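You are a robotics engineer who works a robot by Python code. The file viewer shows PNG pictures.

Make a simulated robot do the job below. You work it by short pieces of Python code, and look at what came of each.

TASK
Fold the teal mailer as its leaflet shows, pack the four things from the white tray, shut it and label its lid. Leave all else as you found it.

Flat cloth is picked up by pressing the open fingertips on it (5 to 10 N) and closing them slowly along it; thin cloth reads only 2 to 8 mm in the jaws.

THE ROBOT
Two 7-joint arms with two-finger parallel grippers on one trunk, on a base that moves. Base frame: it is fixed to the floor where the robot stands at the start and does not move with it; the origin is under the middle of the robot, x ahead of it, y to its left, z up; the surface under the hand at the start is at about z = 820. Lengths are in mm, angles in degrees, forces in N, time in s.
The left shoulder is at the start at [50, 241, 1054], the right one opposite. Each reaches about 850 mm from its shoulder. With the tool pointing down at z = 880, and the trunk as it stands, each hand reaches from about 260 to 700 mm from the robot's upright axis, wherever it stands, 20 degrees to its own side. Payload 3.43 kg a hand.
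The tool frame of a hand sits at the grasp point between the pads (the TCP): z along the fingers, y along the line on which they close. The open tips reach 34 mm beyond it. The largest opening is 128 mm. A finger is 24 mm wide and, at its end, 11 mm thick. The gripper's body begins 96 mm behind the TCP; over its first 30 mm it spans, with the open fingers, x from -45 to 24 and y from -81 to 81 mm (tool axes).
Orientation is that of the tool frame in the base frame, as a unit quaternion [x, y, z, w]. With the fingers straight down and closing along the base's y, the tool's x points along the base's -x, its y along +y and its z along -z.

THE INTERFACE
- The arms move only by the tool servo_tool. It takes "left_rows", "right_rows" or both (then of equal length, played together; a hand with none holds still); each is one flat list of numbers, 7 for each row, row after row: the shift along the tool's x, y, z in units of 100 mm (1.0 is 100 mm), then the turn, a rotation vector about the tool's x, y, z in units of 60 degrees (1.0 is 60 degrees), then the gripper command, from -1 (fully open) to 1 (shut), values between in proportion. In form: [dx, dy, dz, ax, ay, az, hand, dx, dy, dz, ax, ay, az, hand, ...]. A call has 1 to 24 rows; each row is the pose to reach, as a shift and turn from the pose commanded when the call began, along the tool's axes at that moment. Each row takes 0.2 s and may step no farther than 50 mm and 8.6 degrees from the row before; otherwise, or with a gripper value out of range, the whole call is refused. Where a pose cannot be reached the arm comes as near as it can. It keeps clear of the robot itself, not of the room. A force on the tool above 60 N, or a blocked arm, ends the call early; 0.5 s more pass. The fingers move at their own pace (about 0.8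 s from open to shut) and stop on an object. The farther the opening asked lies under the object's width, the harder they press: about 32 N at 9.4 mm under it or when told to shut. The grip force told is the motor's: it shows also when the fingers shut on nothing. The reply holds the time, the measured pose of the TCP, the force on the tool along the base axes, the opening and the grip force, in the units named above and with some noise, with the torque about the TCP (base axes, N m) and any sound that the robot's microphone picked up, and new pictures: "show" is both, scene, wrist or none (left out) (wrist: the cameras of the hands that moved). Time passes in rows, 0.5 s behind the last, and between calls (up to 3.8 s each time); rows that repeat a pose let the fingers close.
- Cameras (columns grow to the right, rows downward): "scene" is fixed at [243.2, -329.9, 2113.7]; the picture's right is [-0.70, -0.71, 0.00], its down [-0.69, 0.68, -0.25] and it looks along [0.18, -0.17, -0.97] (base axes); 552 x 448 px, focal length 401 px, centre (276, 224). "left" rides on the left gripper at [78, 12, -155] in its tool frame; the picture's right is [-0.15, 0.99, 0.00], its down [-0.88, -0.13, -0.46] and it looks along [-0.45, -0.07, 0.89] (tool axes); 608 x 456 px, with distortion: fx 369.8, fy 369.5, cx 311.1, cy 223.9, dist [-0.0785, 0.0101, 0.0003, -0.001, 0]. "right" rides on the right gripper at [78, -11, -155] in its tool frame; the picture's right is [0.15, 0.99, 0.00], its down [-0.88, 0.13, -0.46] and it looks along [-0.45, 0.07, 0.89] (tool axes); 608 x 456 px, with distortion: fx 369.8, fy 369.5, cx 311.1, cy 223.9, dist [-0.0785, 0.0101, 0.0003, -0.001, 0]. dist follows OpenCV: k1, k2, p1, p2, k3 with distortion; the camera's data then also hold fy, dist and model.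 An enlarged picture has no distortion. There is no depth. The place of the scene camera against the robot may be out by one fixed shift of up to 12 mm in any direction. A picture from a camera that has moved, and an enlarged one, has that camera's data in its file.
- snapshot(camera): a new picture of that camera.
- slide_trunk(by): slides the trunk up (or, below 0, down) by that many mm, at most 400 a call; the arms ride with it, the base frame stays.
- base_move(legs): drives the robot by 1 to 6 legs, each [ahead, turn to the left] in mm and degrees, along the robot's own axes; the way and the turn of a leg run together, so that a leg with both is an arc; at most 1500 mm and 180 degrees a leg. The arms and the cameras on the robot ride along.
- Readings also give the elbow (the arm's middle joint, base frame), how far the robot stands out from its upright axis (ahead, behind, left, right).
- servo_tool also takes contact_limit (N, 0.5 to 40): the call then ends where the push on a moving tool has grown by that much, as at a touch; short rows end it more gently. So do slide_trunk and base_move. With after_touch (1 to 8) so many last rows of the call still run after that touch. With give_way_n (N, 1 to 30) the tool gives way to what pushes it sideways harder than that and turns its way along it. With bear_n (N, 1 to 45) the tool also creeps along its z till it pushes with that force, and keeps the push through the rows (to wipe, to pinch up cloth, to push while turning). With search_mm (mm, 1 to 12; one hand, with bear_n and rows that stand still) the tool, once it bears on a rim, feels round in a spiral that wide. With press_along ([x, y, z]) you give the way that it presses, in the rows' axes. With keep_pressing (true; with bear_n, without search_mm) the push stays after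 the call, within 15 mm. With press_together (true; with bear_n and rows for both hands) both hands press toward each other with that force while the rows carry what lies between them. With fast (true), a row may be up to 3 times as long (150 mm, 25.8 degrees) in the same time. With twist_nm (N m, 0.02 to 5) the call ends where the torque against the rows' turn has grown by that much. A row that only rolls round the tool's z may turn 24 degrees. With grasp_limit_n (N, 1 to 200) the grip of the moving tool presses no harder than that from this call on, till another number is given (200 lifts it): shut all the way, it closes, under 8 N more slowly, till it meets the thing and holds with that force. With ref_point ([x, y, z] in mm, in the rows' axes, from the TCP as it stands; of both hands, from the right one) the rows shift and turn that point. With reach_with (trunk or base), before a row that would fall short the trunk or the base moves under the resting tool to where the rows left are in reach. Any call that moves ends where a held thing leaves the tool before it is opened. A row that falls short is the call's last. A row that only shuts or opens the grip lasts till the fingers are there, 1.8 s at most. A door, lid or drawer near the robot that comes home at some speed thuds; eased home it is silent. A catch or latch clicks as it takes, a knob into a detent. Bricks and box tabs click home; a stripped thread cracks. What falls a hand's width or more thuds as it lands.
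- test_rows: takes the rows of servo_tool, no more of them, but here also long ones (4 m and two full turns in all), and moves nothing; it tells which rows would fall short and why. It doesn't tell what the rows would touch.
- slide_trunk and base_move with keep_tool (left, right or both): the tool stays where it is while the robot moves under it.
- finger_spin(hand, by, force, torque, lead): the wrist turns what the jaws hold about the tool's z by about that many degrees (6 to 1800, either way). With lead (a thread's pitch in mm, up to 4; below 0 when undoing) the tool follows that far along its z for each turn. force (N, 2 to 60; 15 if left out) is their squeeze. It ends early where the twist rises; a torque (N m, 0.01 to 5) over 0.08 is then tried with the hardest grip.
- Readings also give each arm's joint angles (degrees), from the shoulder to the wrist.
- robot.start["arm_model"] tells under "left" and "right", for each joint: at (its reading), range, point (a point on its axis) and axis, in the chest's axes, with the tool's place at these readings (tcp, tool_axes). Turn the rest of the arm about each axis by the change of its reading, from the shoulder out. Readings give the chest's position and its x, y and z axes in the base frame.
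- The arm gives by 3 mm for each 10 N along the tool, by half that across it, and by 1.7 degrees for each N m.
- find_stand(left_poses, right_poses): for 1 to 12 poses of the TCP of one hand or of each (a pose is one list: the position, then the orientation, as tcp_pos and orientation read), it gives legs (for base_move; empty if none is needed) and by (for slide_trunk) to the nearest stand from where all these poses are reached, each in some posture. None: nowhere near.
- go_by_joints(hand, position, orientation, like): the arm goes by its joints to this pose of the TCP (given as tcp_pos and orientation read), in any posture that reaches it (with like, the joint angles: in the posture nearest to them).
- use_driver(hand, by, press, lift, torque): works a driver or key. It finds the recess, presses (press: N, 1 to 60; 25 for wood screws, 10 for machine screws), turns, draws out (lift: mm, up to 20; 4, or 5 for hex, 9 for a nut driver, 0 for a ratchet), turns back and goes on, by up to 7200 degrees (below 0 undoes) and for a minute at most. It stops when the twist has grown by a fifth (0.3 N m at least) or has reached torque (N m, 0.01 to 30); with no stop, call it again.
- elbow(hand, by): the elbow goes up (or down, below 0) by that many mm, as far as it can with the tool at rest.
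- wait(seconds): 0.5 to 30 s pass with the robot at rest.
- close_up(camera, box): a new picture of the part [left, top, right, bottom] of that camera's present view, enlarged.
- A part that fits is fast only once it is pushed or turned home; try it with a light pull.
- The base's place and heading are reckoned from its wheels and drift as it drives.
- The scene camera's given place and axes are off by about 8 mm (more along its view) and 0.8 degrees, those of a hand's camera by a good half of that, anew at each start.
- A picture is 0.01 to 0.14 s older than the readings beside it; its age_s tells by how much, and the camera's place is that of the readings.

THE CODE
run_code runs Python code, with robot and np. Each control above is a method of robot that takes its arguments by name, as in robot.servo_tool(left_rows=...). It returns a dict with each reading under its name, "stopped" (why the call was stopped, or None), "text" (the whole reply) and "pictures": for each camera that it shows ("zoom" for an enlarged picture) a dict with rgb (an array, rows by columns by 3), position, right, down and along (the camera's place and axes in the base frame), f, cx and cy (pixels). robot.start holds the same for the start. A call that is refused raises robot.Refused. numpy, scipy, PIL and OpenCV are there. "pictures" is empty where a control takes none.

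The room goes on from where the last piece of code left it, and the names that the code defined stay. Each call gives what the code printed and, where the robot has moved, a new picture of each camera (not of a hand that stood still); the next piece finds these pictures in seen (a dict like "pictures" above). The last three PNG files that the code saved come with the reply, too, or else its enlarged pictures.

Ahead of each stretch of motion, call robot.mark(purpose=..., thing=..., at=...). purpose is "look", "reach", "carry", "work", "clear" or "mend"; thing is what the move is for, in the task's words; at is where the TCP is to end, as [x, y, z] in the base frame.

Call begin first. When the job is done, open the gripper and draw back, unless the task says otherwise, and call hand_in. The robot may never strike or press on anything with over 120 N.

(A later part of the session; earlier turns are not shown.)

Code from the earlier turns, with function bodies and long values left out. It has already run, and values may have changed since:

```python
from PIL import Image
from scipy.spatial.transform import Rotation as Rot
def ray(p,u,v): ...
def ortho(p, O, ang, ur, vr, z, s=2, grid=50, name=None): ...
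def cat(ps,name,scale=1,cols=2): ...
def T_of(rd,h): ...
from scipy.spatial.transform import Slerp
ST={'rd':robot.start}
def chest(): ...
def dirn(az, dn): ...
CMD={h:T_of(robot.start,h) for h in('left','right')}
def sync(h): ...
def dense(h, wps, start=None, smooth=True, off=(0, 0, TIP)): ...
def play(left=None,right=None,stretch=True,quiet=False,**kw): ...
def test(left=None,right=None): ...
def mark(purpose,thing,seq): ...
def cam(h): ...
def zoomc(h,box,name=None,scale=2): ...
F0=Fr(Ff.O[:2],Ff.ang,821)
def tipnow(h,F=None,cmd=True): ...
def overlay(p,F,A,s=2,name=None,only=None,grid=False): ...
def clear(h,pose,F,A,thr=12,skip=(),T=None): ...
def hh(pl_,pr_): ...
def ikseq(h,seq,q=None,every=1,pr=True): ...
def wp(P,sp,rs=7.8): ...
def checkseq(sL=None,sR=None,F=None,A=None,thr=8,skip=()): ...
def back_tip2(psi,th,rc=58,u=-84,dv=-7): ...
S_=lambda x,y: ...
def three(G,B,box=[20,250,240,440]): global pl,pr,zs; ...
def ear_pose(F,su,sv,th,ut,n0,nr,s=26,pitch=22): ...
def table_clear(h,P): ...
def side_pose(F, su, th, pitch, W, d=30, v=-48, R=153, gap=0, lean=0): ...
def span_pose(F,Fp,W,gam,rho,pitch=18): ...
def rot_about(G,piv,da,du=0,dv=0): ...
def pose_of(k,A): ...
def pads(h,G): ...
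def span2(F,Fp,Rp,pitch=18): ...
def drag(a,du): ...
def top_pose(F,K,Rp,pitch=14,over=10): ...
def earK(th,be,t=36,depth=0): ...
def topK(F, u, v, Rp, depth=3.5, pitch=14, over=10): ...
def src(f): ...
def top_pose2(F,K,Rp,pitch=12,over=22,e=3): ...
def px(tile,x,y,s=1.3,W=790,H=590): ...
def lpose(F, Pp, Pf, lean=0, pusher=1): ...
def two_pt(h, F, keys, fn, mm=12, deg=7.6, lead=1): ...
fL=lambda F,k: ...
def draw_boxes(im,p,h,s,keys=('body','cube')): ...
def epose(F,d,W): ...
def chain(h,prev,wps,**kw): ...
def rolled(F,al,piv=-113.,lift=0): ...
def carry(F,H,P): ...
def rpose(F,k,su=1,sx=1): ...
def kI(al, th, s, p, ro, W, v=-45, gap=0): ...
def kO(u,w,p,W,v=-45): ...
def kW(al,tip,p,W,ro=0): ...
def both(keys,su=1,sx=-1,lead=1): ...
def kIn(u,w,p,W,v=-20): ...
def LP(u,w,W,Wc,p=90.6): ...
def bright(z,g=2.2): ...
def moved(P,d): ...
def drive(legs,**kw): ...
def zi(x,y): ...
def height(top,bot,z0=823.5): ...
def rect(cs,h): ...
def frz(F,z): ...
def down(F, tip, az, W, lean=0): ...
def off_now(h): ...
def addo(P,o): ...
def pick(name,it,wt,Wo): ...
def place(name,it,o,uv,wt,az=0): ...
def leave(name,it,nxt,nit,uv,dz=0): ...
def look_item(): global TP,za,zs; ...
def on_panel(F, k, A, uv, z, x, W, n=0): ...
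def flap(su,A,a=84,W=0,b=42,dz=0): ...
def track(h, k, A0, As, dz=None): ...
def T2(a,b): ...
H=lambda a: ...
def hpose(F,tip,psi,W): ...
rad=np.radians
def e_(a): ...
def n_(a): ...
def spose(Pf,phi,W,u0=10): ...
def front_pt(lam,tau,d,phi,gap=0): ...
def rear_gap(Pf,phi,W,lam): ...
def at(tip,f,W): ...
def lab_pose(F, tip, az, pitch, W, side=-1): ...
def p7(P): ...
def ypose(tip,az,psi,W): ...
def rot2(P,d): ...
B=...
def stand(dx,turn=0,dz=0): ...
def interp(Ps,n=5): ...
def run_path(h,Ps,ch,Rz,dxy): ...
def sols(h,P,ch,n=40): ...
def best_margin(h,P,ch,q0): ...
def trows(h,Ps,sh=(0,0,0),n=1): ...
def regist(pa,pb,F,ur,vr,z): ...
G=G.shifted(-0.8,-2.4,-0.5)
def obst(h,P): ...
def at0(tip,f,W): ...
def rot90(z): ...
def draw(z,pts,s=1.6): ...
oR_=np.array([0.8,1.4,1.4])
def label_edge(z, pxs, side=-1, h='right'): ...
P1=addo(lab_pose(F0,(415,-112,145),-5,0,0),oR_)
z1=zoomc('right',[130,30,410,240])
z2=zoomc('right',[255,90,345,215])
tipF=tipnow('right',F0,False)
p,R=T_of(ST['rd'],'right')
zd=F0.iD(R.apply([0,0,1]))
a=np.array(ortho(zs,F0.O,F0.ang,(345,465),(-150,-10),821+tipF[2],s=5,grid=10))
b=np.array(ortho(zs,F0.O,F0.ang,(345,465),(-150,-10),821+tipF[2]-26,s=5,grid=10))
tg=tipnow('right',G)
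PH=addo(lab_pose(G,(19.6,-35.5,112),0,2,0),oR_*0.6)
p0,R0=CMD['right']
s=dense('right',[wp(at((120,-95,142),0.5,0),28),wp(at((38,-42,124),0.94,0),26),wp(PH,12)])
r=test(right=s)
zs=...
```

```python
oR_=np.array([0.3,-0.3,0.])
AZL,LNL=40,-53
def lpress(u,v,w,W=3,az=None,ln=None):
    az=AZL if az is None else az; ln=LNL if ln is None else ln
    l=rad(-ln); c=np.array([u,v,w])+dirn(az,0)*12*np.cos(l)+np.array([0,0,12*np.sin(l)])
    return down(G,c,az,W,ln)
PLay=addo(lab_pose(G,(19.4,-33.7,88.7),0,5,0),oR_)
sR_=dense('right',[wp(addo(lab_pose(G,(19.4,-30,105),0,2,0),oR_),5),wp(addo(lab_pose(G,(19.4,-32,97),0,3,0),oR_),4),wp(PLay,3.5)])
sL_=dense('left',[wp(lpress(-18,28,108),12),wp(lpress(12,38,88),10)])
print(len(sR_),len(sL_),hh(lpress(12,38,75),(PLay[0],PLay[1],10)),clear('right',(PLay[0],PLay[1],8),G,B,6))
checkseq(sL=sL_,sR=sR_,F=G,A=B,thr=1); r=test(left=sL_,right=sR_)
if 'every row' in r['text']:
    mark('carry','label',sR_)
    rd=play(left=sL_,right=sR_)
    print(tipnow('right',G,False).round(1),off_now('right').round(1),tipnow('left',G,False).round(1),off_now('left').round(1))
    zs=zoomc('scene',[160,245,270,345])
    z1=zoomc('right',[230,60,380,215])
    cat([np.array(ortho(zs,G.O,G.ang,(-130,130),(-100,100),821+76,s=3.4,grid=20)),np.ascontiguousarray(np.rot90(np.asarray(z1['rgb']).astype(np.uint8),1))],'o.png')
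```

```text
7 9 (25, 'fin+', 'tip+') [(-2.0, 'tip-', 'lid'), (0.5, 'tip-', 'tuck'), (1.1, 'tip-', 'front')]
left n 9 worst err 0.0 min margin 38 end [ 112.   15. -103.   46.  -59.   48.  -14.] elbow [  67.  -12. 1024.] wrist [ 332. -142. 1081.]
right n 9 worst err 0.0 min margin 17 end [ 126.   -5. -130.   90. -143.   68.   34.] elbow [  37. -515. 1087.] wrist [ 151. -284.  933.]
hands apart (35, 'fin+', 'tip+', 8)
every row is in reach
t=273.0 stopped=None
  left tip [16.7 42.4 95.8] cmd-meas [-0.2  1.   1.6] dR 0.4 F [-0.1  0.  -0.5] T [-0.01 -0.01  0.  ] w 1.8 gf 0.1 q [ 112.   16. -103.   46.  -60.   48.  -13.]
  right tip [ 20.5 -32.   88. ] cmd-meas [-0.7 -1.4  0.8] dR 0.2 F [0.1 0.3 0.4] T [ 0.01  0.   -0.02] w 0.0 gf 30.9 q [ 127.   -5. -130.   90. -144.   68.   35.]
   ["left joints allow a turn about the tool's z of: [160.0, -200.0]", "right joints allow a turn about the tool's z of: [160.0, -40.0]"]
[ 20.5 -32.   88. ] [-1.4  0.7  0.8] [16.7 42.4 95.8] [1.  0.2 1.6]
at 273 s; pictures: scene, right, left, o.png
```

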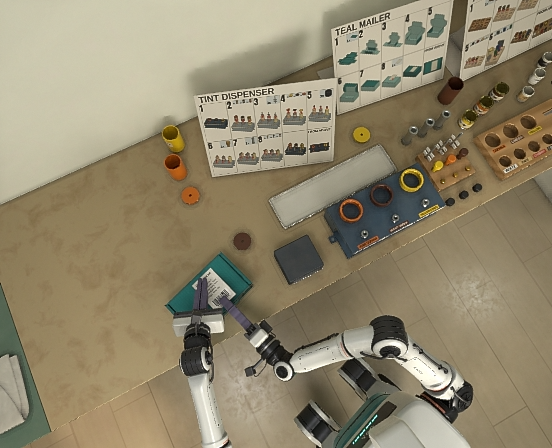

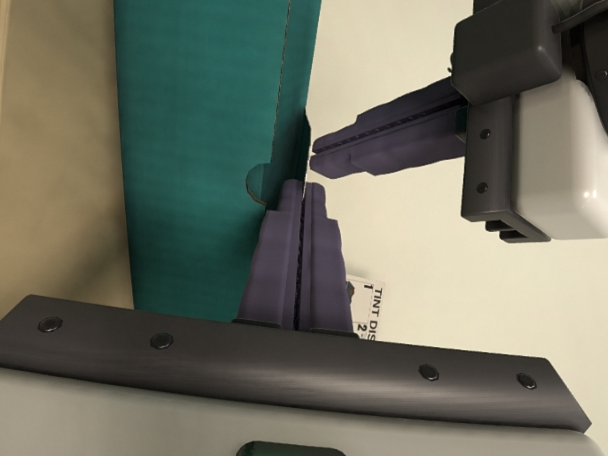

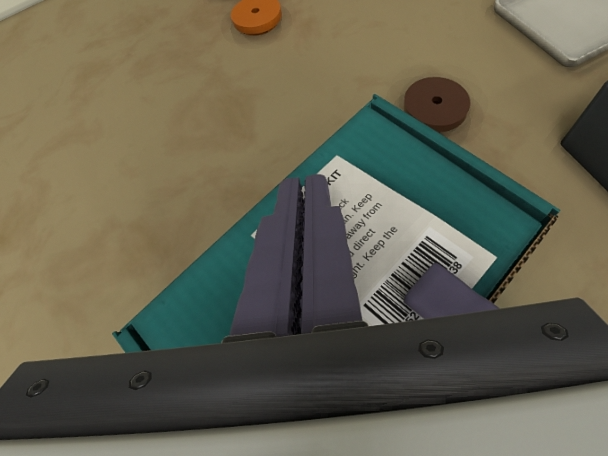

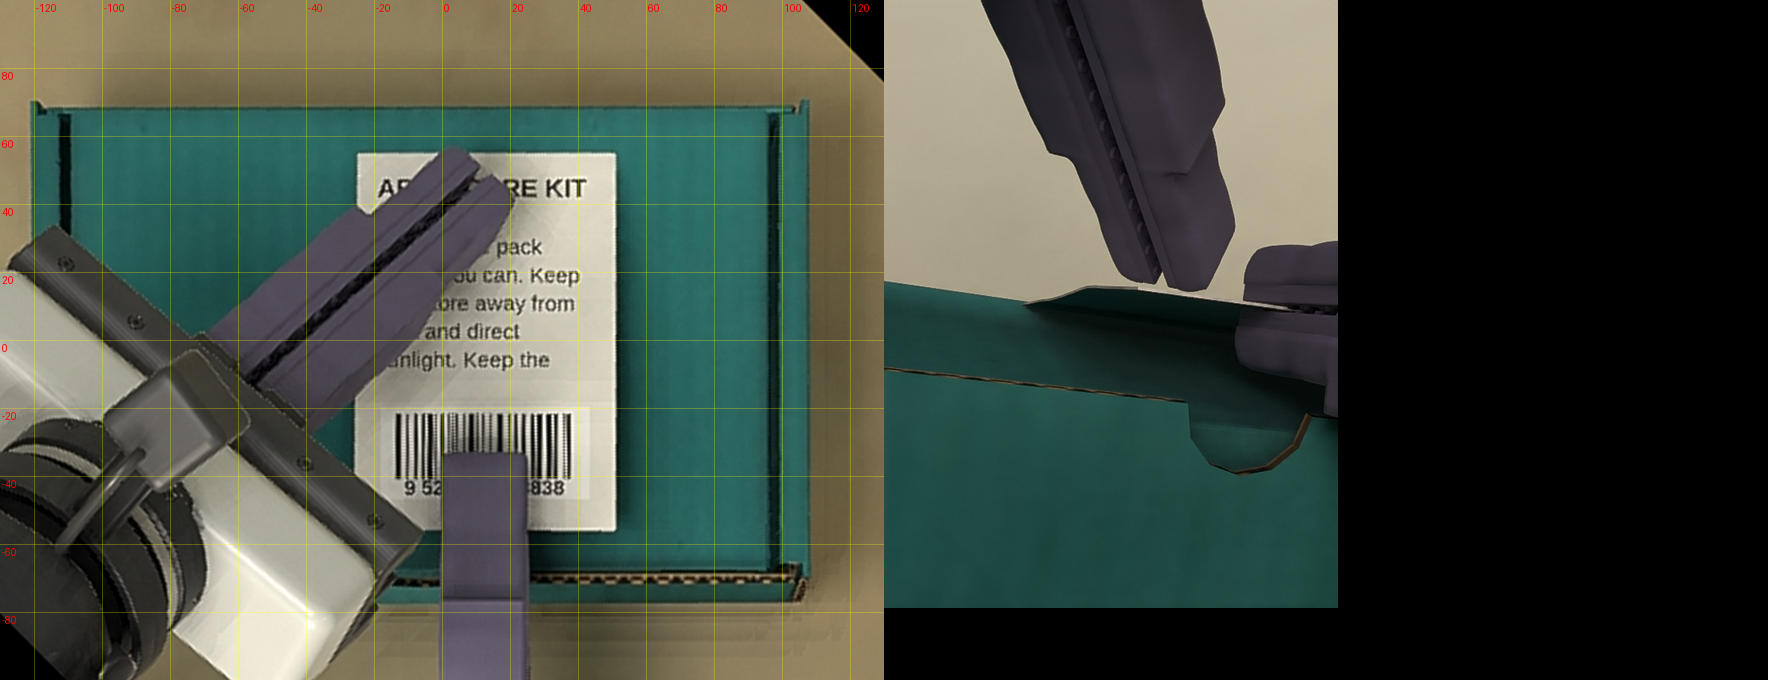

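```python
pL,RL=CMD['left']
dn=RL.inv().apply([0,0,-1.])
s=[(pL+np.array([0,0,-k]),RL,3) for k in (3,6,6,6,6,6)]
mark('work','label',s)
rd=play(left=s,bear_n=6,press_along=[float(x) for x in dn],keep_pressing=True)
print(rd['text'][:900]); print(tipnow('left',G,False).round(1))
zs=zoomc('scene',[160,245,270,345])
z1=zoomc('right',[250,80,350,205])
cat([np.array(ortho(zs,G.O,G.ang,(-130,130),(-100,100),821+76,s=3.4,grid=20)),np.ascontiguousarray(np.rot90(np.asarray(z1['rgb']).astype(np.uint8),1))],'o.png')
```

```text
t=274.3 stopped=None
  left tip [16.2 43.6 84.1] cmd-meas [0. 0. 0.] dR 0.0 F [ 0.  -0.2  5.3] T [ 0.11 -0.07  0.02] w 1.8 gf 0.1 q [ 111.   17. -103.   49.  -60.   45.  -12.]
  right tip [ 20.4 -32.   88.3] cmd-meas [-0.7 -1.4  0.5] dR 0.2 F [-0.1  1.1 -0.3] T [-0.02 -0.08  0.01] w 0.0 gf 31.3 q [ 127.   -5. -130.   90. -144.   68.   35.]
   ["left joints allow a turn about the tool's z of: [160.0, -210.0]"]
clock: 274.3
left_tcp_pos: [476.4, -262.6, 925.5]
left_orientation: [0.841, -0.304, 0.421, 0.153]
left_contact_force: [-0.2, 0.0, 5.3]
left_mean force: [-0.31, -0.27, 3.68]
left_still pressing with: 6
left_torque: [-0.07, -0.11, 0.02]
left_gripper_width: 1.8
left_finger_force: 0.1
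left_joint angles: [110.8, 16.8, -103.4, 48.9, -60.5, 45.3, -12.1]
left_elbow: [68.2, -3.4, 1018.9]
right_tcp_pos: [387.8, -284.2, 912.2]
right_orientation: [0.521, 0.521, 0.478, 0.479]
right_contact_force: [1.1, 0.1, -0.3]
right_mean force: [0.78, 0.24, -0.31]
right_torque: [-0.08, 0.02, 0.01]
right_gripper_width: 0.0
right_finger_force: 31.3
right_joint angles: [126.6, -5.3, -130.2, 89.9, -143.5, 67.9, 34.9]
right_elbow: [38.6, -516.0, 1088.7]
left joints allow a turn about the tool's z of: [160.0, -210.0]
trunk travel left (down, up): [-86.0, 315.0]
robot x, y, heading: [-265.2, -313.1, -0.1]
stands out: [77
[16.2 43.6 84.1]
at 274 s; pictures: scene, left, o.png
```

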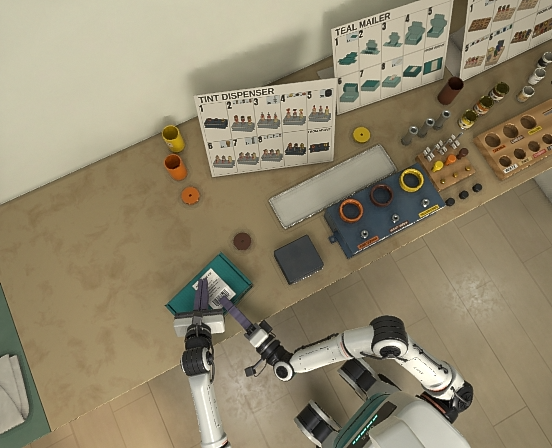

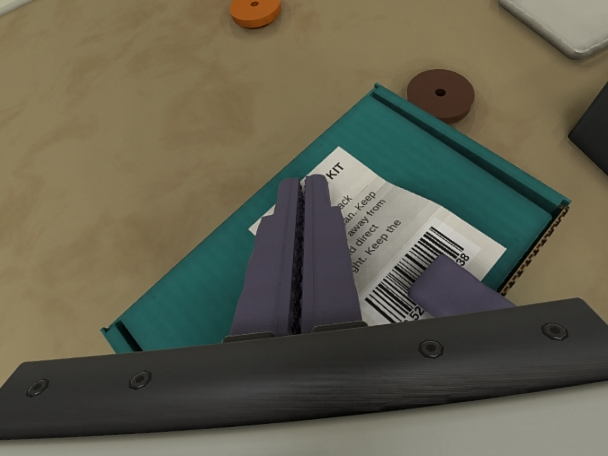

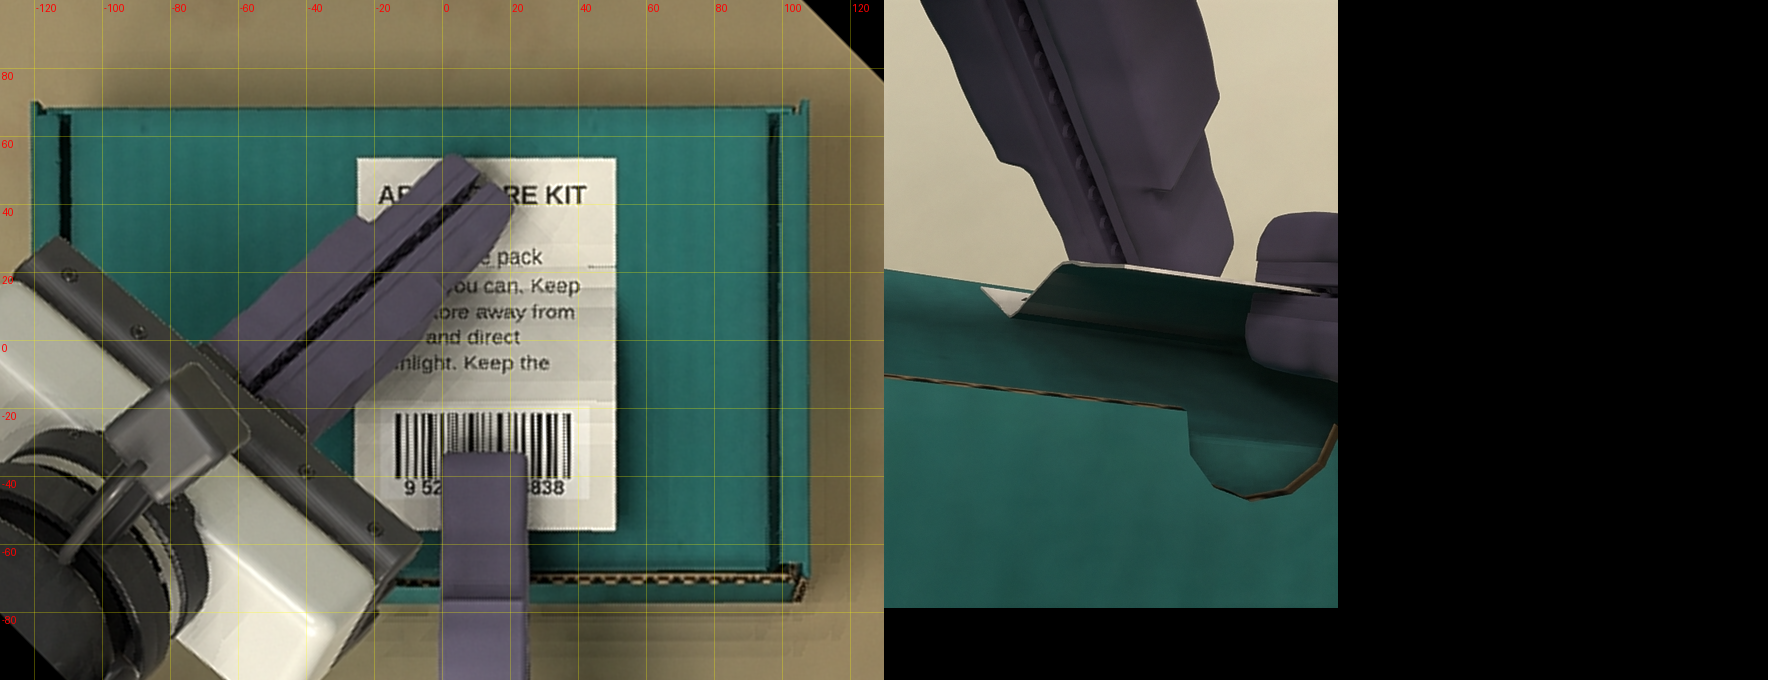

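```python
tR=tipnow('right',G); print(tR)
A1=lab_pose(G,tR+[0,0,2.5],0,5,9); A2=lab_pose(G,tR+[0,-1,3.5],0,5,9)
s=[(CMD['right'][0],CMD['right'][1],9),A1,A2]
s+=chain('right',s,[wp(lab_pose(G,tR+[0,-22,4],0,6,9),9),wp(lab_pose(G,tR+[4,-38,6],0,8,9),12)])
r=test(right=s); print(hh((*CMD['left'],3),s[-1]))
if 'every row' in r['text']:
    mark('clear','label',s)
    rd=play(right=s)
    print(rd.get('left_still pressing with'),tipnow('right',G,False).round(1))
    zs=zoomc('scene',[160,245,270,345])
    z1=zoomc('right',[250,80,350,205]); z2=zoomc('left',[230,130,540,340])
    cat([np.array(ortho(zs,G.O,G.ang,(-130,130),(-100,100),821+76,s=3.4,grid=20)),np.ascontiguousarray(np.rot90(np.asarray(z1['rgb']).astype(np.uint8),1)),np.asarray(z2['rgb']).astype(np.uint8)],'o.png')
```

```text
[ 19.7 -33.4  88.7]
every row is in reach
(36, 'body', 'tip+')
t=277.2 stopped=None
  left tip [16.  43.6 84. ] cmd-meas [0.2 0.  0.1] dR 0.0 F [ 0.  -0.8  6.3] T [ 0.09 -0.09 -0.02] w 1.8 gf 0.1 q [ 111.   17. -103.   49.  -61.   45.  -12.]
  right tip [ 23.4 -72.   93.6] cmd-meas [0.2 0.6 1. ] dR 0.2 F [-0.4  0.3 -0.1] T [ 0.    0.   -0.02] w 8.1 gf 0.0 q [ 131.   -2. -126.   98. -139.   71.   33.]
   ["right joints allow a turn about the tool's z of: [170.0, -60.0]"]
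6 [ 23.4 -72.   93.6]
at 277 s; pictures: scene, right, o.png
```

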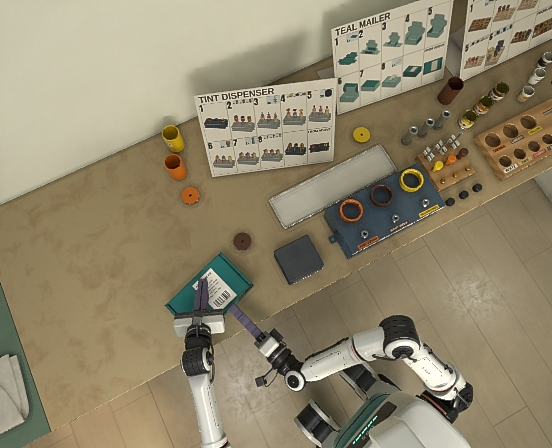

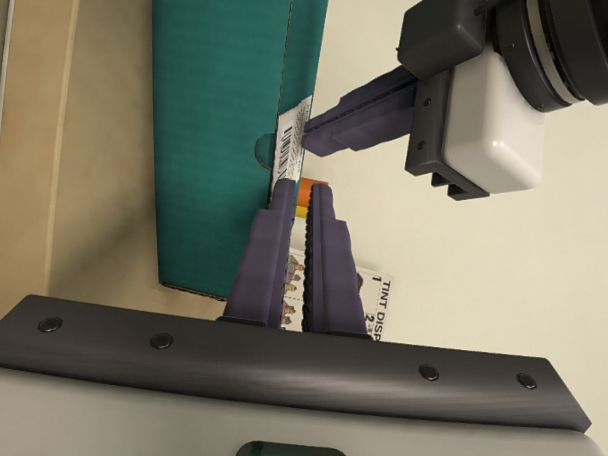

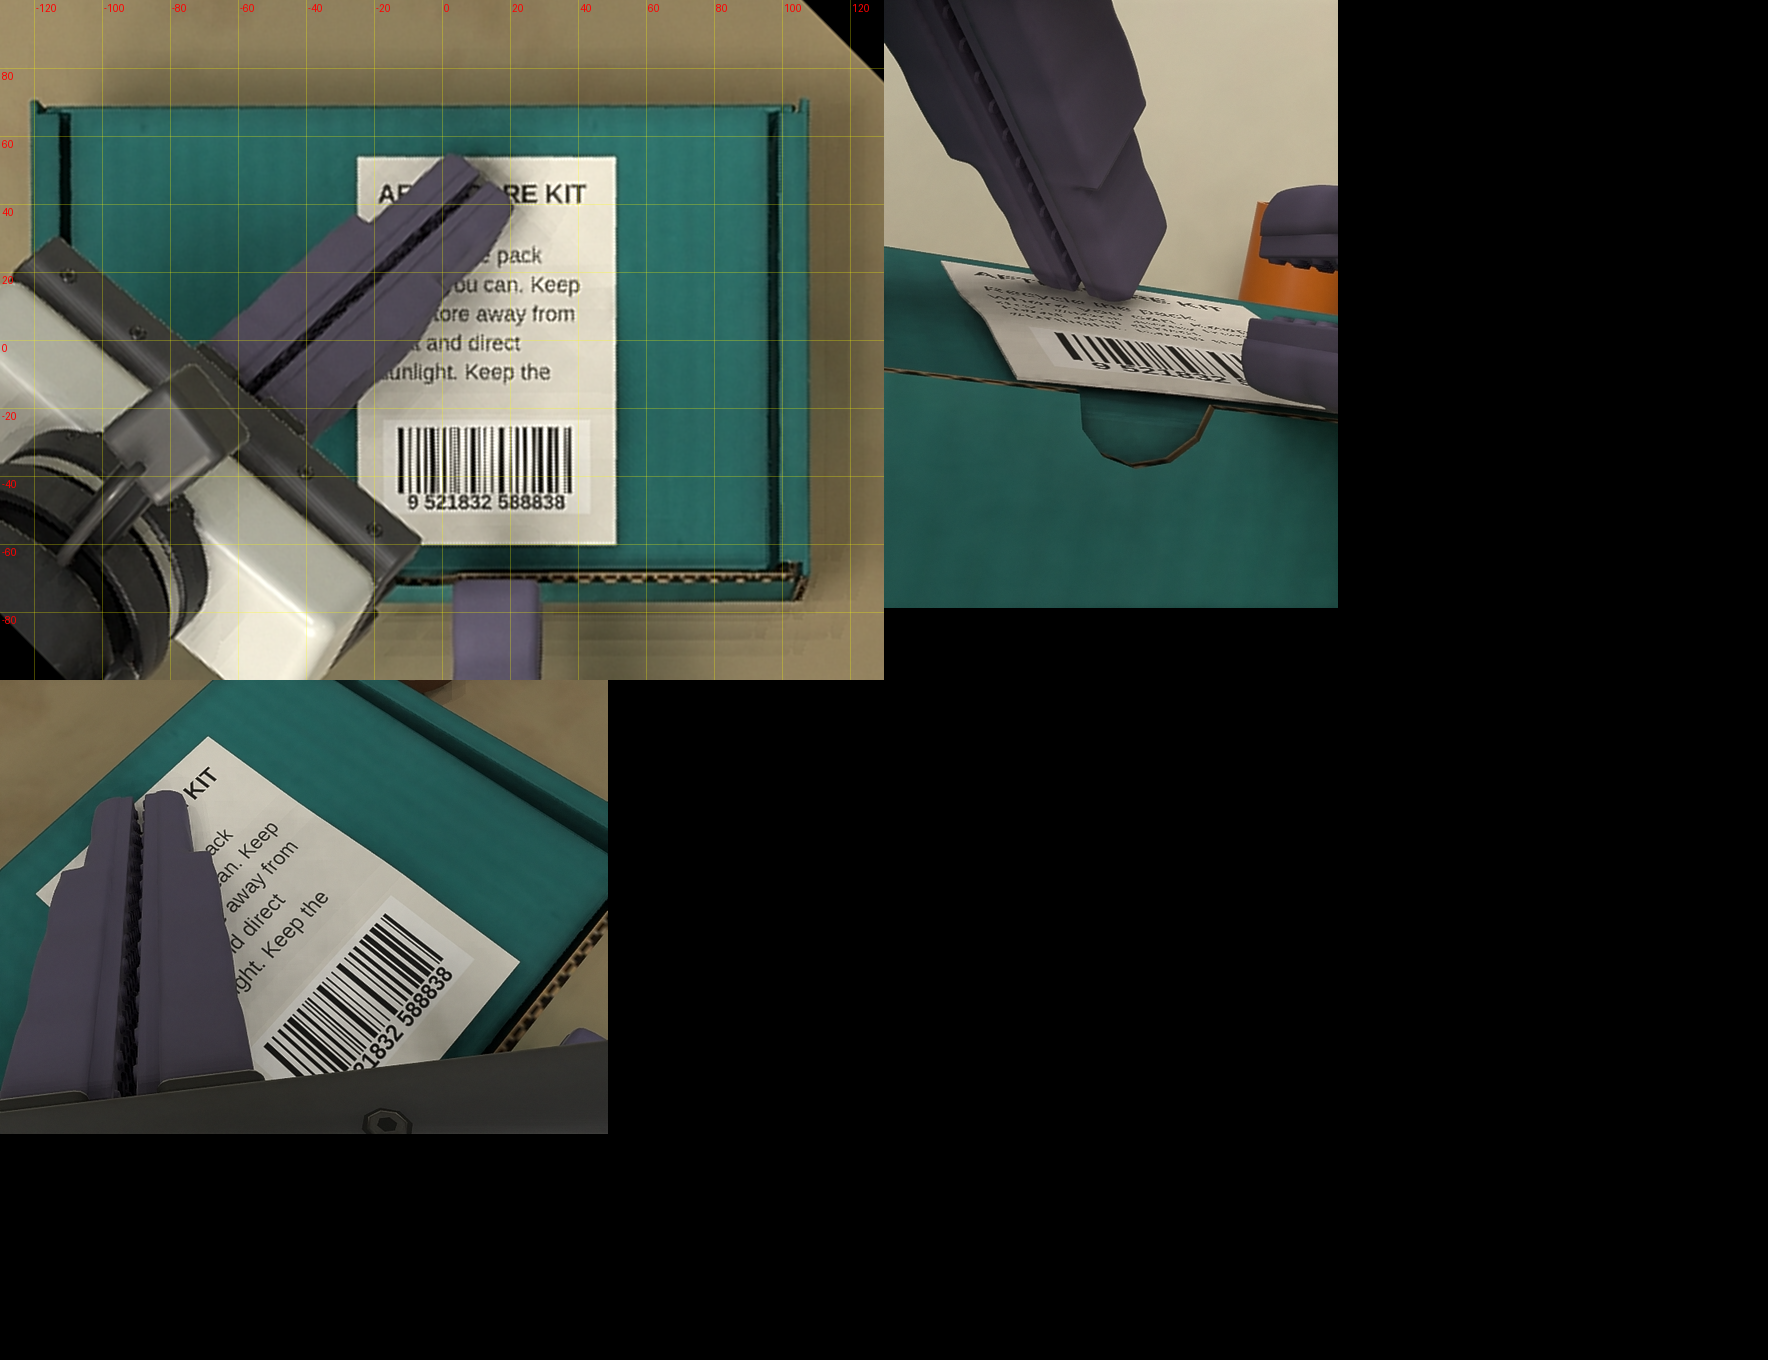

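```python
PHo=lab_pose(G,(86,-38,88.5),0,14,3)
s=dense('right',[wp(lab_pose(G,(62,-62,98),0,11,3),20),wp(lab_pose(G,(84,-41,94),0,14,3),16),wp(PHo,6)])
path=[(12,38),(17,15),(17,-49),(42,-49),(42,41),(-8,41),(-8,-49)]
LW=[lpress(u,v,74.5+(v-38)*0.03) for u,v in path]
print([hh(P,(PHo[0]+[0,0,-5],PHo[1],3)) for P in interp(LW,2)])
checkseq(sR=s,F=G,A=B,thr=3); r=test(right=s)
print([int(best_margin('left',P,chest(),np.array(ST['rd']['left_joint angles']))[0]) for P in LW])
if 'every row' in r['text']:
    mark('work','teal mailer: hold it for smoothing the label',s)
    rd=play(right=s)
    pR,RR=CMD['right']; dn=RR.inv().apply([0,0,-1.])
    rd=play(right=[(pR+np.array([0,0,-2.]),RR,3)]*5,bear_n=10,press_along=[float(x) for x in dn],keep_pressing=True)
    print({k:v for k,v in rd.items() if 'press' in k or 'mean' in k},tipnow('right',G,False).round(1))
    zs=zoomc('scene',[160,245,270,345])
    cat([np.array(ortho(zs,G.O,G.ang,(-130,130),(-100,100),821+76,s=3.4,grid=20))],'o.png')
```

```text
[(73, 'fin+', 'tip+'), (65, 'tip+', 'tip+'), (45, 'tip+', 'tip+'), (28, 'body', 'cam'), (27, 'tip+', 'tip+'), (14, 'tip+', 'tip+'), (34, 'tip+', 'tip+'), (57, 'fin+', 'tip+'), (77, 'fin+', 'tip+'), (99, 'fin+', 'tip+'), (71, 'body', 'cam'), (36, 'body', 'cam')]
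right n 6 worst err 0.0 min margin 17 end [ 132.    7. -130.   98. -137.   60.   27.] elbow [  21. -582. 1112.] wrist [ 154. -350.  975.]
   5 right [(0.7, 'tip-', 'lid')]
hands apart (47, 'body', 'fin+', 0)
every row is in reach
[39, 44, 54, 50, 34, 41, 57]
t=278.8 stopped=None
  left tip [16.  43.6 84. ] cmd-meas [0.2 0.  0.1] dR 0.1 F [0.1 0.6 5.7] T [ 0.11 -0.04  0.  ] w 1.8 gf 0.0 q [ 111.   17. -103.   49.  -60.   45.  -12.]
  right tip [ 85.9 -36.8  87.7] cmd-meas [ 0.  -1.2  0.7] dR 0.2 F [ 0.   0.6 -0.3] T [0.   0.03 0.01] w 3.2 gf 0.0 q [ 132.    8. -130.   98. -137.   60.   27.]
   ["right joints allow a turn about the tool's z of: [180.0, -210.0]"]
t=280.0 stopped=None
  left tip [15.3 42.4 84.2] cmd-meas [1.  1.3 0. ] dR 0.2 F [-0.2 -0.4  5.6] T [ 0.09 -0.07 -0.01] w 1.8 gf 0.1 q [ 111.   17. -103.   49.  -61.   45.  -12.]
  right tip [ 87.1 -38.8  82.2] cmd-meas [0. 0. 0.] dR 0.0 F [ 0.8 -1.6  9.3] T [ 0.21 -0.03 -0.02] w 1.8 gf 0.0 q [ 131.    7. -130.   99. -140.   61.   29.]
   ["right joints allow a turn about the tool's z of: [180.0, -210.0]"]
{'left_mean force': [0.11, 0.08, 5.45], 'left_still pressing with': 6, 'right_mean force': [-1.89, -1.47, 6.88], 'right_still pressing with': 10} [ 87.1 -38.8  82.2]
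at 280 s; pictures: scene, right, o.png
```

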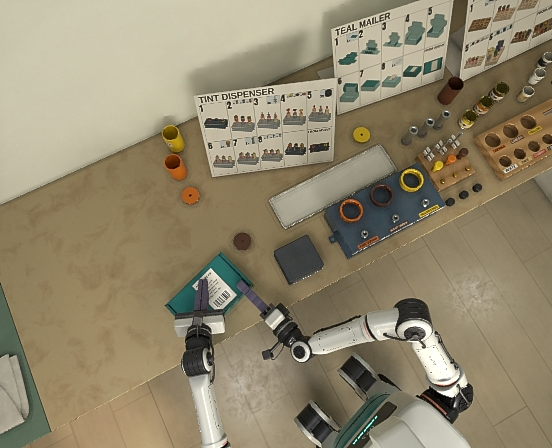

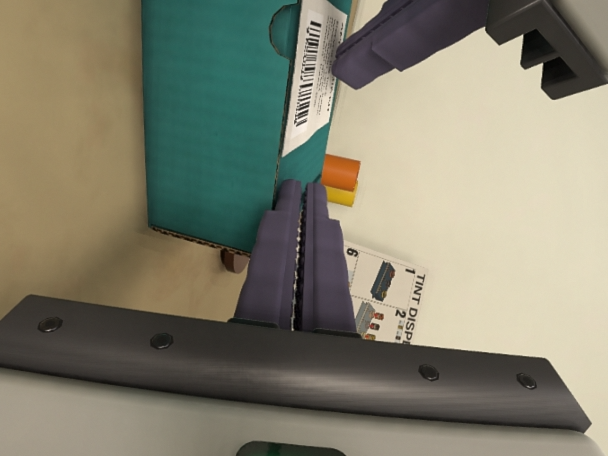

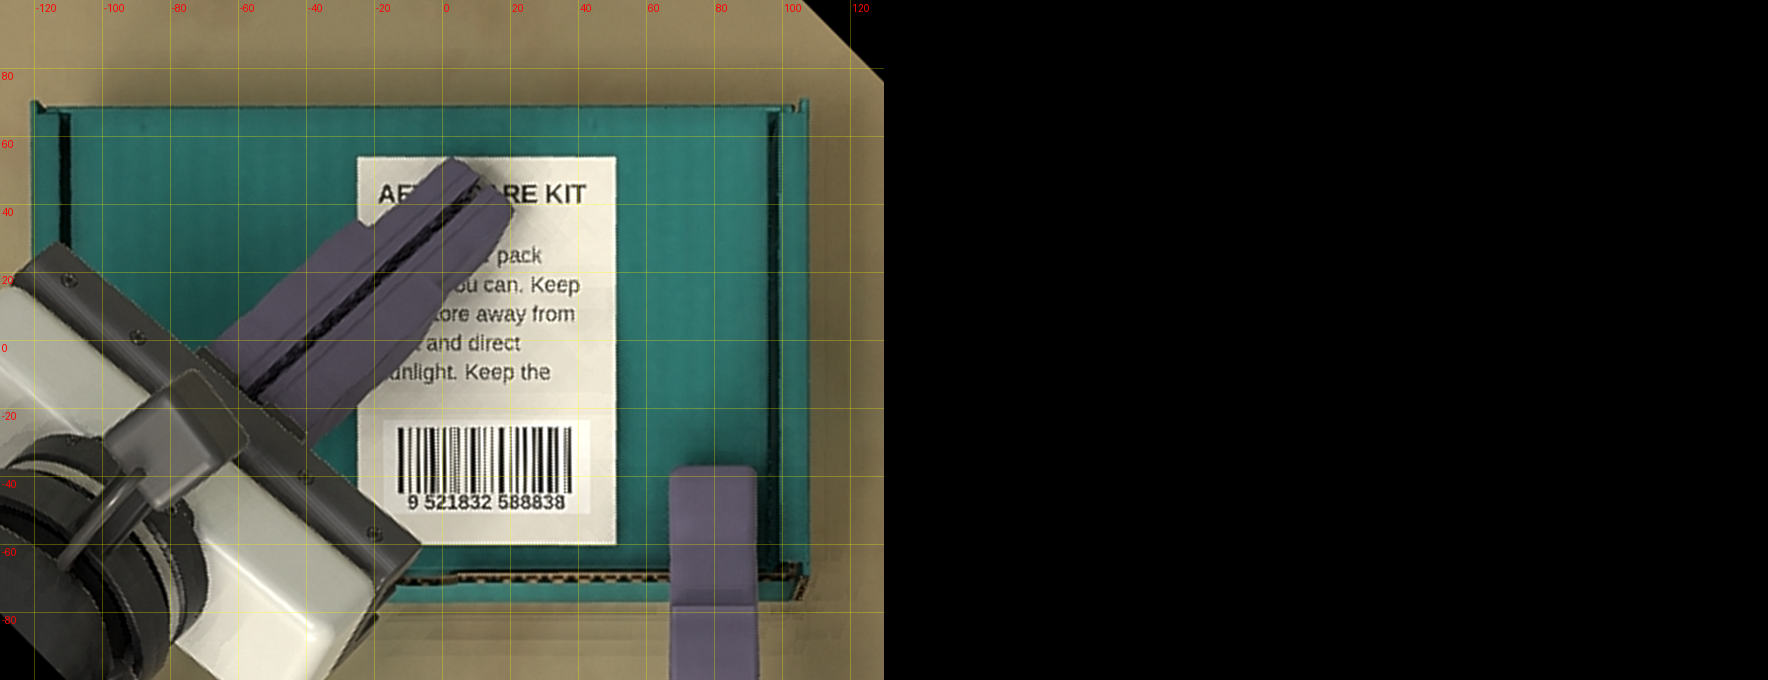

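```python
sync('left')
def stroke(pts,sp=9):
    pL,RL=CMD['left']; c=G.inv(pL+RL.apply([0,0,34]))-dirn(AZL,0)*12*np.cos(rad(53))
    ws=[wp((pL+G.D(np.array([u-c[0],v-c[1],(v-c[1])*0.035])),RL,3),sp) for u,v in pts]
    return dense('left',ws)
s=stroke([(16,15),(17,-20),(17,-48)]); s+=[s[-1]]
print(len(s)); r=test(left=s); dnL=[float(x) for x in CMD['left'][1].inv().apply([0,0,-1.])]
if 'every row' in r['text']:
    mark('work','label',s)
    rd=play(left=s,bear_n=6,press_along=dnL,keep_pressing=True)
    print({k:v for k,v in rd.items() if 'press' in k or 'mean' in k or 'sound' in k},tipnow('left',G,False).round(1))
    zs=zoomc('scene',[160,245,270,345]); z1=zoomc('right',[250,0,400,170])
    cat([np.array(ortho(zs,G.O,G.ang,(-130,130),(-100,100),821+76,s=3.4,grid=20)),np.ascontiguousarray(np.rot90(np.asarray(z1['rgb']).astype(np.uint8),1))],'o.png')
```

```text
11
every row is in reach
t=282.4 stopped=None
  left tip [ 22.7 -43.6  80.6] cmd-meas [0. 0. 0.] dR 0.0 F [-0.7  0.5  6.1] T [ 0.08 -0.06  0.03] w 1.8 gf 0.0 q [ 122.   29. -112.   81.  -71.   37.   11.]
  right tip [ 87.1 -38.7  82.3] cmd-meas [0.  0.  0.1] dR 0.2 F [ 1.  -2.   9.4] T [ 0.26 -0.04 -0.02] w 1.6 gf 0.0 q [ 130.    7. -130.   99. -140.   61.   29.]
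   ["left joints allow a turn about the tool's z of: [180.0, -200.0]"]
{'left_still pressing with': 6, 'right_still pressing with': 10} [ 22.7 -43.6  80.6]
at 282 s; pictures: scene, left, o.png
```

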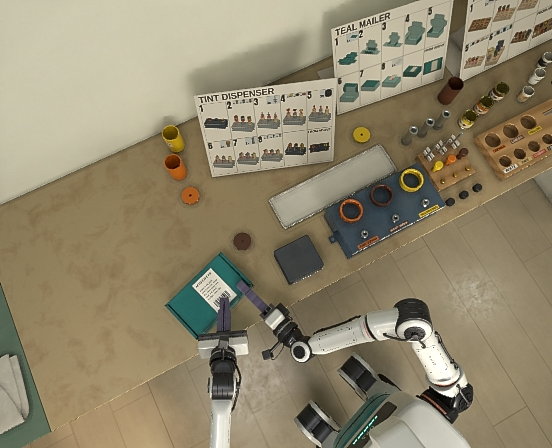

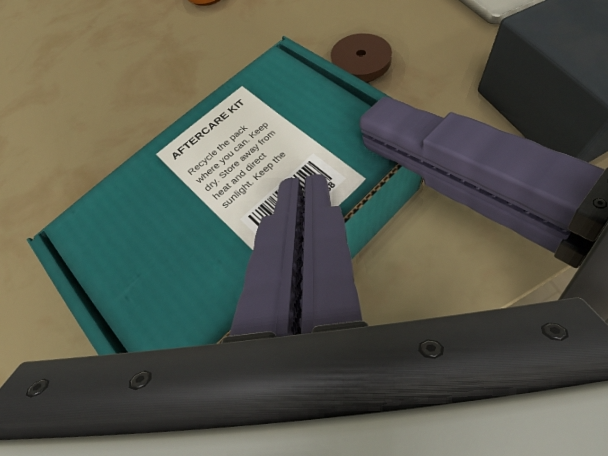

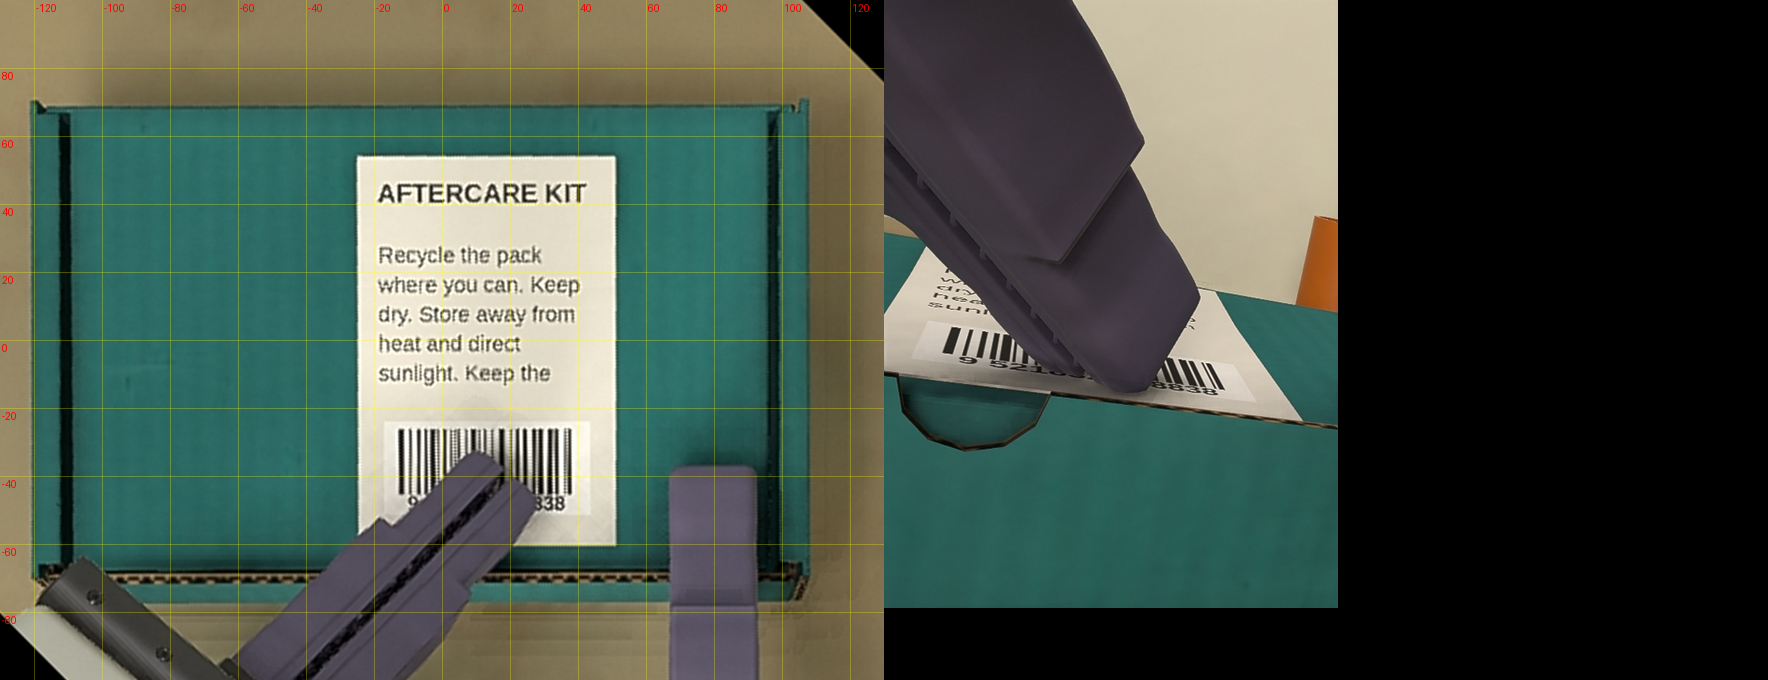

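```python
sync('left')
s=stroke([(38,-48),(42,-38),(42,34),(36,42),(-2,42),(-8,34),(-8,-48)],sp=12)
print(len(s)); r=test(left=s); checkseq(sL=s,F=G,A=B,thr=-99)
if 'every row' in r['text'] and len(s)<=24:
    mark('work','label',s)
    rd=play(left=s,bear_n=6,press_along=dnL)
    print({k:v for k,v in rd.items() if 'press' in k or 'mean' in k or 'sound' in k},tipnow('left',G,False).round(1))
    zs=zoomc('scene',[160,245,270,345]); z1=zoomc('right',[250,0,400,170])
    cat([np.array(ortho(zs,G.O,G.ang,(-130,130),(-100,100),821+76,s=3.4,grid=20)),np.ascontiguousarray(np.rot90(np.asarray(z1['rgb']).astype(np.uint8),1))],'o.png')
```

```text
21
every row is in reach
left n 21 worst err 0.0 min margin 35 end [ 120.   33. -110.   81.  -71.   38.    8.] elbow [  20.   77. 1046.] wrist [ 245. -121. 1063.]
hands apart (15, 'tip+', 'tip+', 2)
t=287.0 stopped=None
  left tip [ -2.9 -40.6  80.9] cmd-meas [0. 0. 0.] dR 0.0 F [0.7 0.1 4.9] T [ 0.08 -0.07 -0.01] w 1.8 gf 0.2 q [ 119.   33. -108.   82.  -73.   39.    8.]
  right tip [ 86.5 -36.9  81.1] cmd-meas [ 0.5 -1.8  1.3] dR 0.3 F [-0.1 -1.7  9.5] T [0.25 0.02 0.02] w 1.6 gf 0.1 q [ 130.    7. -130.   99. -140.   61.   29.]
   ["left joints allow a turn about the tool's z of: [180.0, -200.0]"]
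{'right_still pressing with': 10} [ -2.9 -40.6  80.9]
at 287 s; pictures: scene, left, o.png
```

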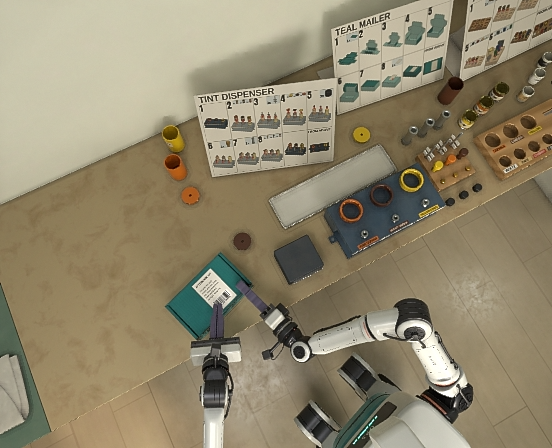

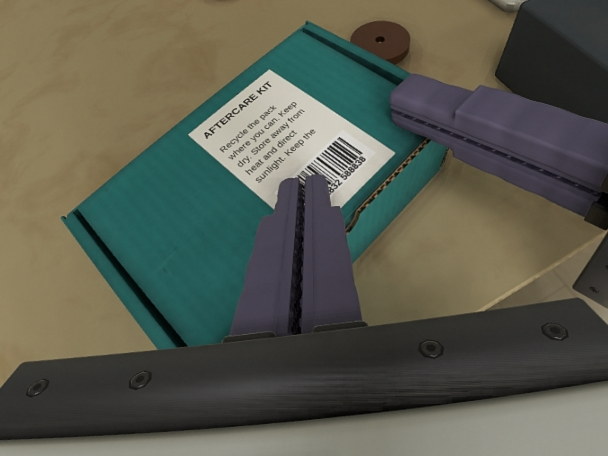

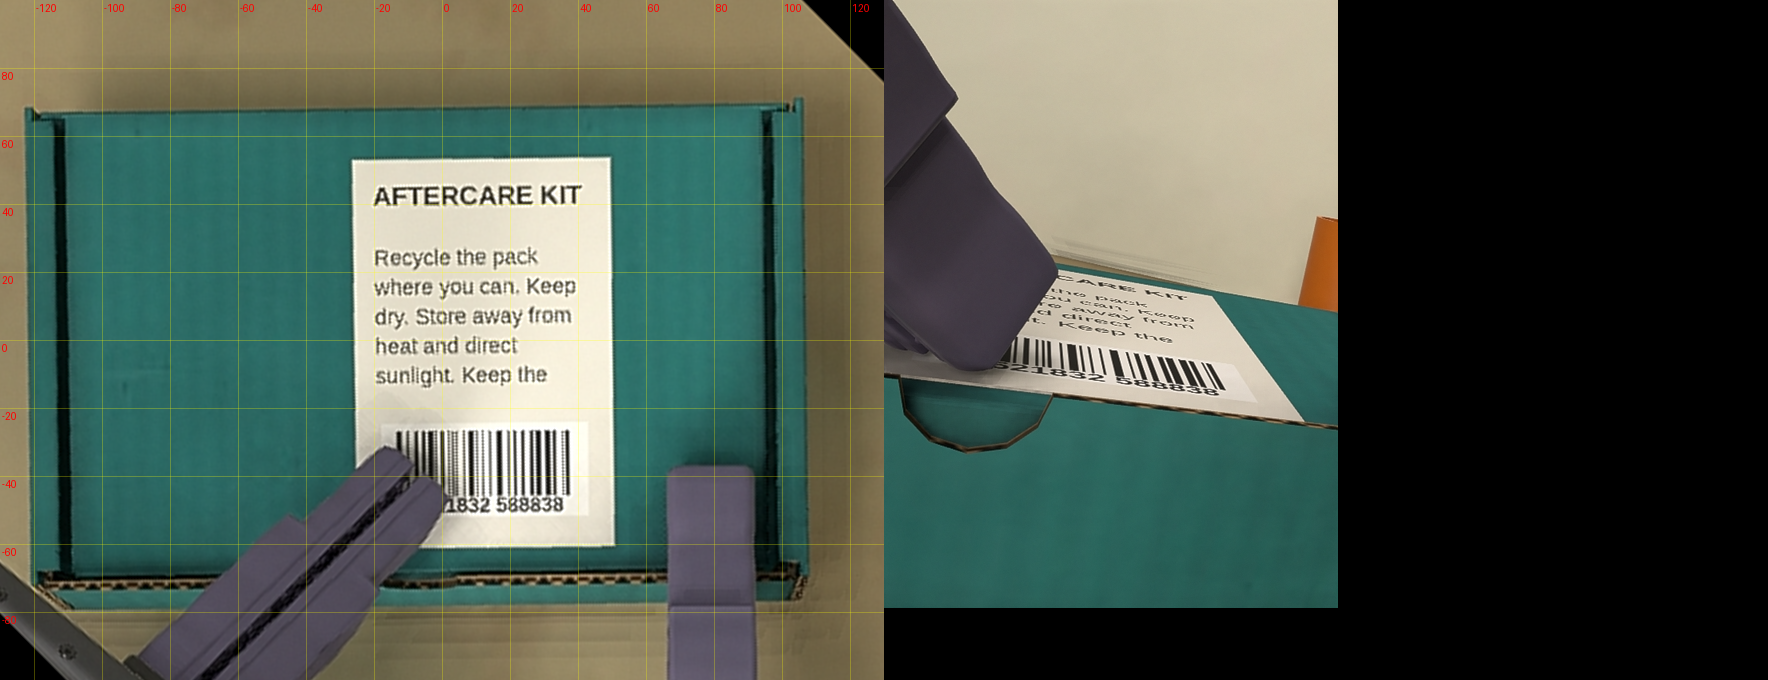

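```python
sync('left'); sync('right')
pL,RL=CMD['left']; pR,RR=CMD['right']
mv=lambda p,R,d,W:(p+G.D(np.array(d,float)),R,W)
sL_=dense('left',[wp(mv(pL,RL,(-4,-5,22),6),14),wp(mv(pL,RL,(-40,-35,75),50),28),wp(mv(pL,RL,(-85,-70,115),90),24)])
sR_=dense('right',[wp(mv(pR,RR,(0,-6,22),5),14),wp(mv(pR,RR,(14,-65,70),45),28),wp(mv(pR,RR,(30,-120,105),90),24)])
checkseq(sL=sL_,sR=sR_,F=G,A=B,thr=8); print(min(obst('right',P) for P in sR_)); r=test(left=sL_,right=sR_)
if 'every row' in r['text']:
    mark('clear','teal mailer',sL_)
    rd=play(left=sL_,right=sR_)
    zs=zoomc('scene',[150,235,270,350]); pr=cam('right'); pl=cam('left')
    cat([np.array(ortho(zs,G.O,G.ang,(-130,130),(-100,100),821+76,s=3.4,grid=20))],'o.png')
```

```text
left n 8 worst err 0.0 min margin 38 end [ 132.   46. -102.   86.  -64.   57.    2.] elbow [ -44.  135. 1064.] wrist [ 176.  -37. 1177.]
right n 8 worst err 0.0 min margin 18 end [ 152.   19. -122.  119. -122.   67.   21.] elbow [ -72. -641. 1174.] wrist [  33. -381. 1067.]
   0 left [(6.0, 'tip+', 'lid'), (6.0, 'tip-', 'lid')]
   0 right [(3.9, 'tip-', 'lid'), (5.1, 'tip-', 'dR'), (7.5, 'tip-', 'iR'), (7.5, 'tip-', 'sR')]
hands apart (39, 'body', 'cam', 0)
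(56.0, 'body', 'table')
every row is in reach
t=289.1 stopped=None
  left tip [ -87.9 -110.8  192.9] cmd-meas [-0.1 -0.1  2.6] dR 0.8 F [-0.9  0.6  0.2] T [-0.02  0.   -0.01] w 90.6 gf 0.1 q [ 131.   46. -101.   85.  -64.   58.    2.]
  right tip [ 115.9 -155.3  181. ] cmd-meas [ 0.6 -1.8  4.4] dR 1.2 F [ 0.7 -0.6 -0.2] T [ 0.   -0.01  0.03] w 89.8 gf 0.0 q [ 150.   20. -119.  119. -122.   69.   19.]
   ["left joints allow a turn about the tool's z of: [170.0, -190.0]", "right joints allow a turn about the tool's z of: [200.0, -200.0]"]
at 289 s; pictures: scene, right, left, o.png
```

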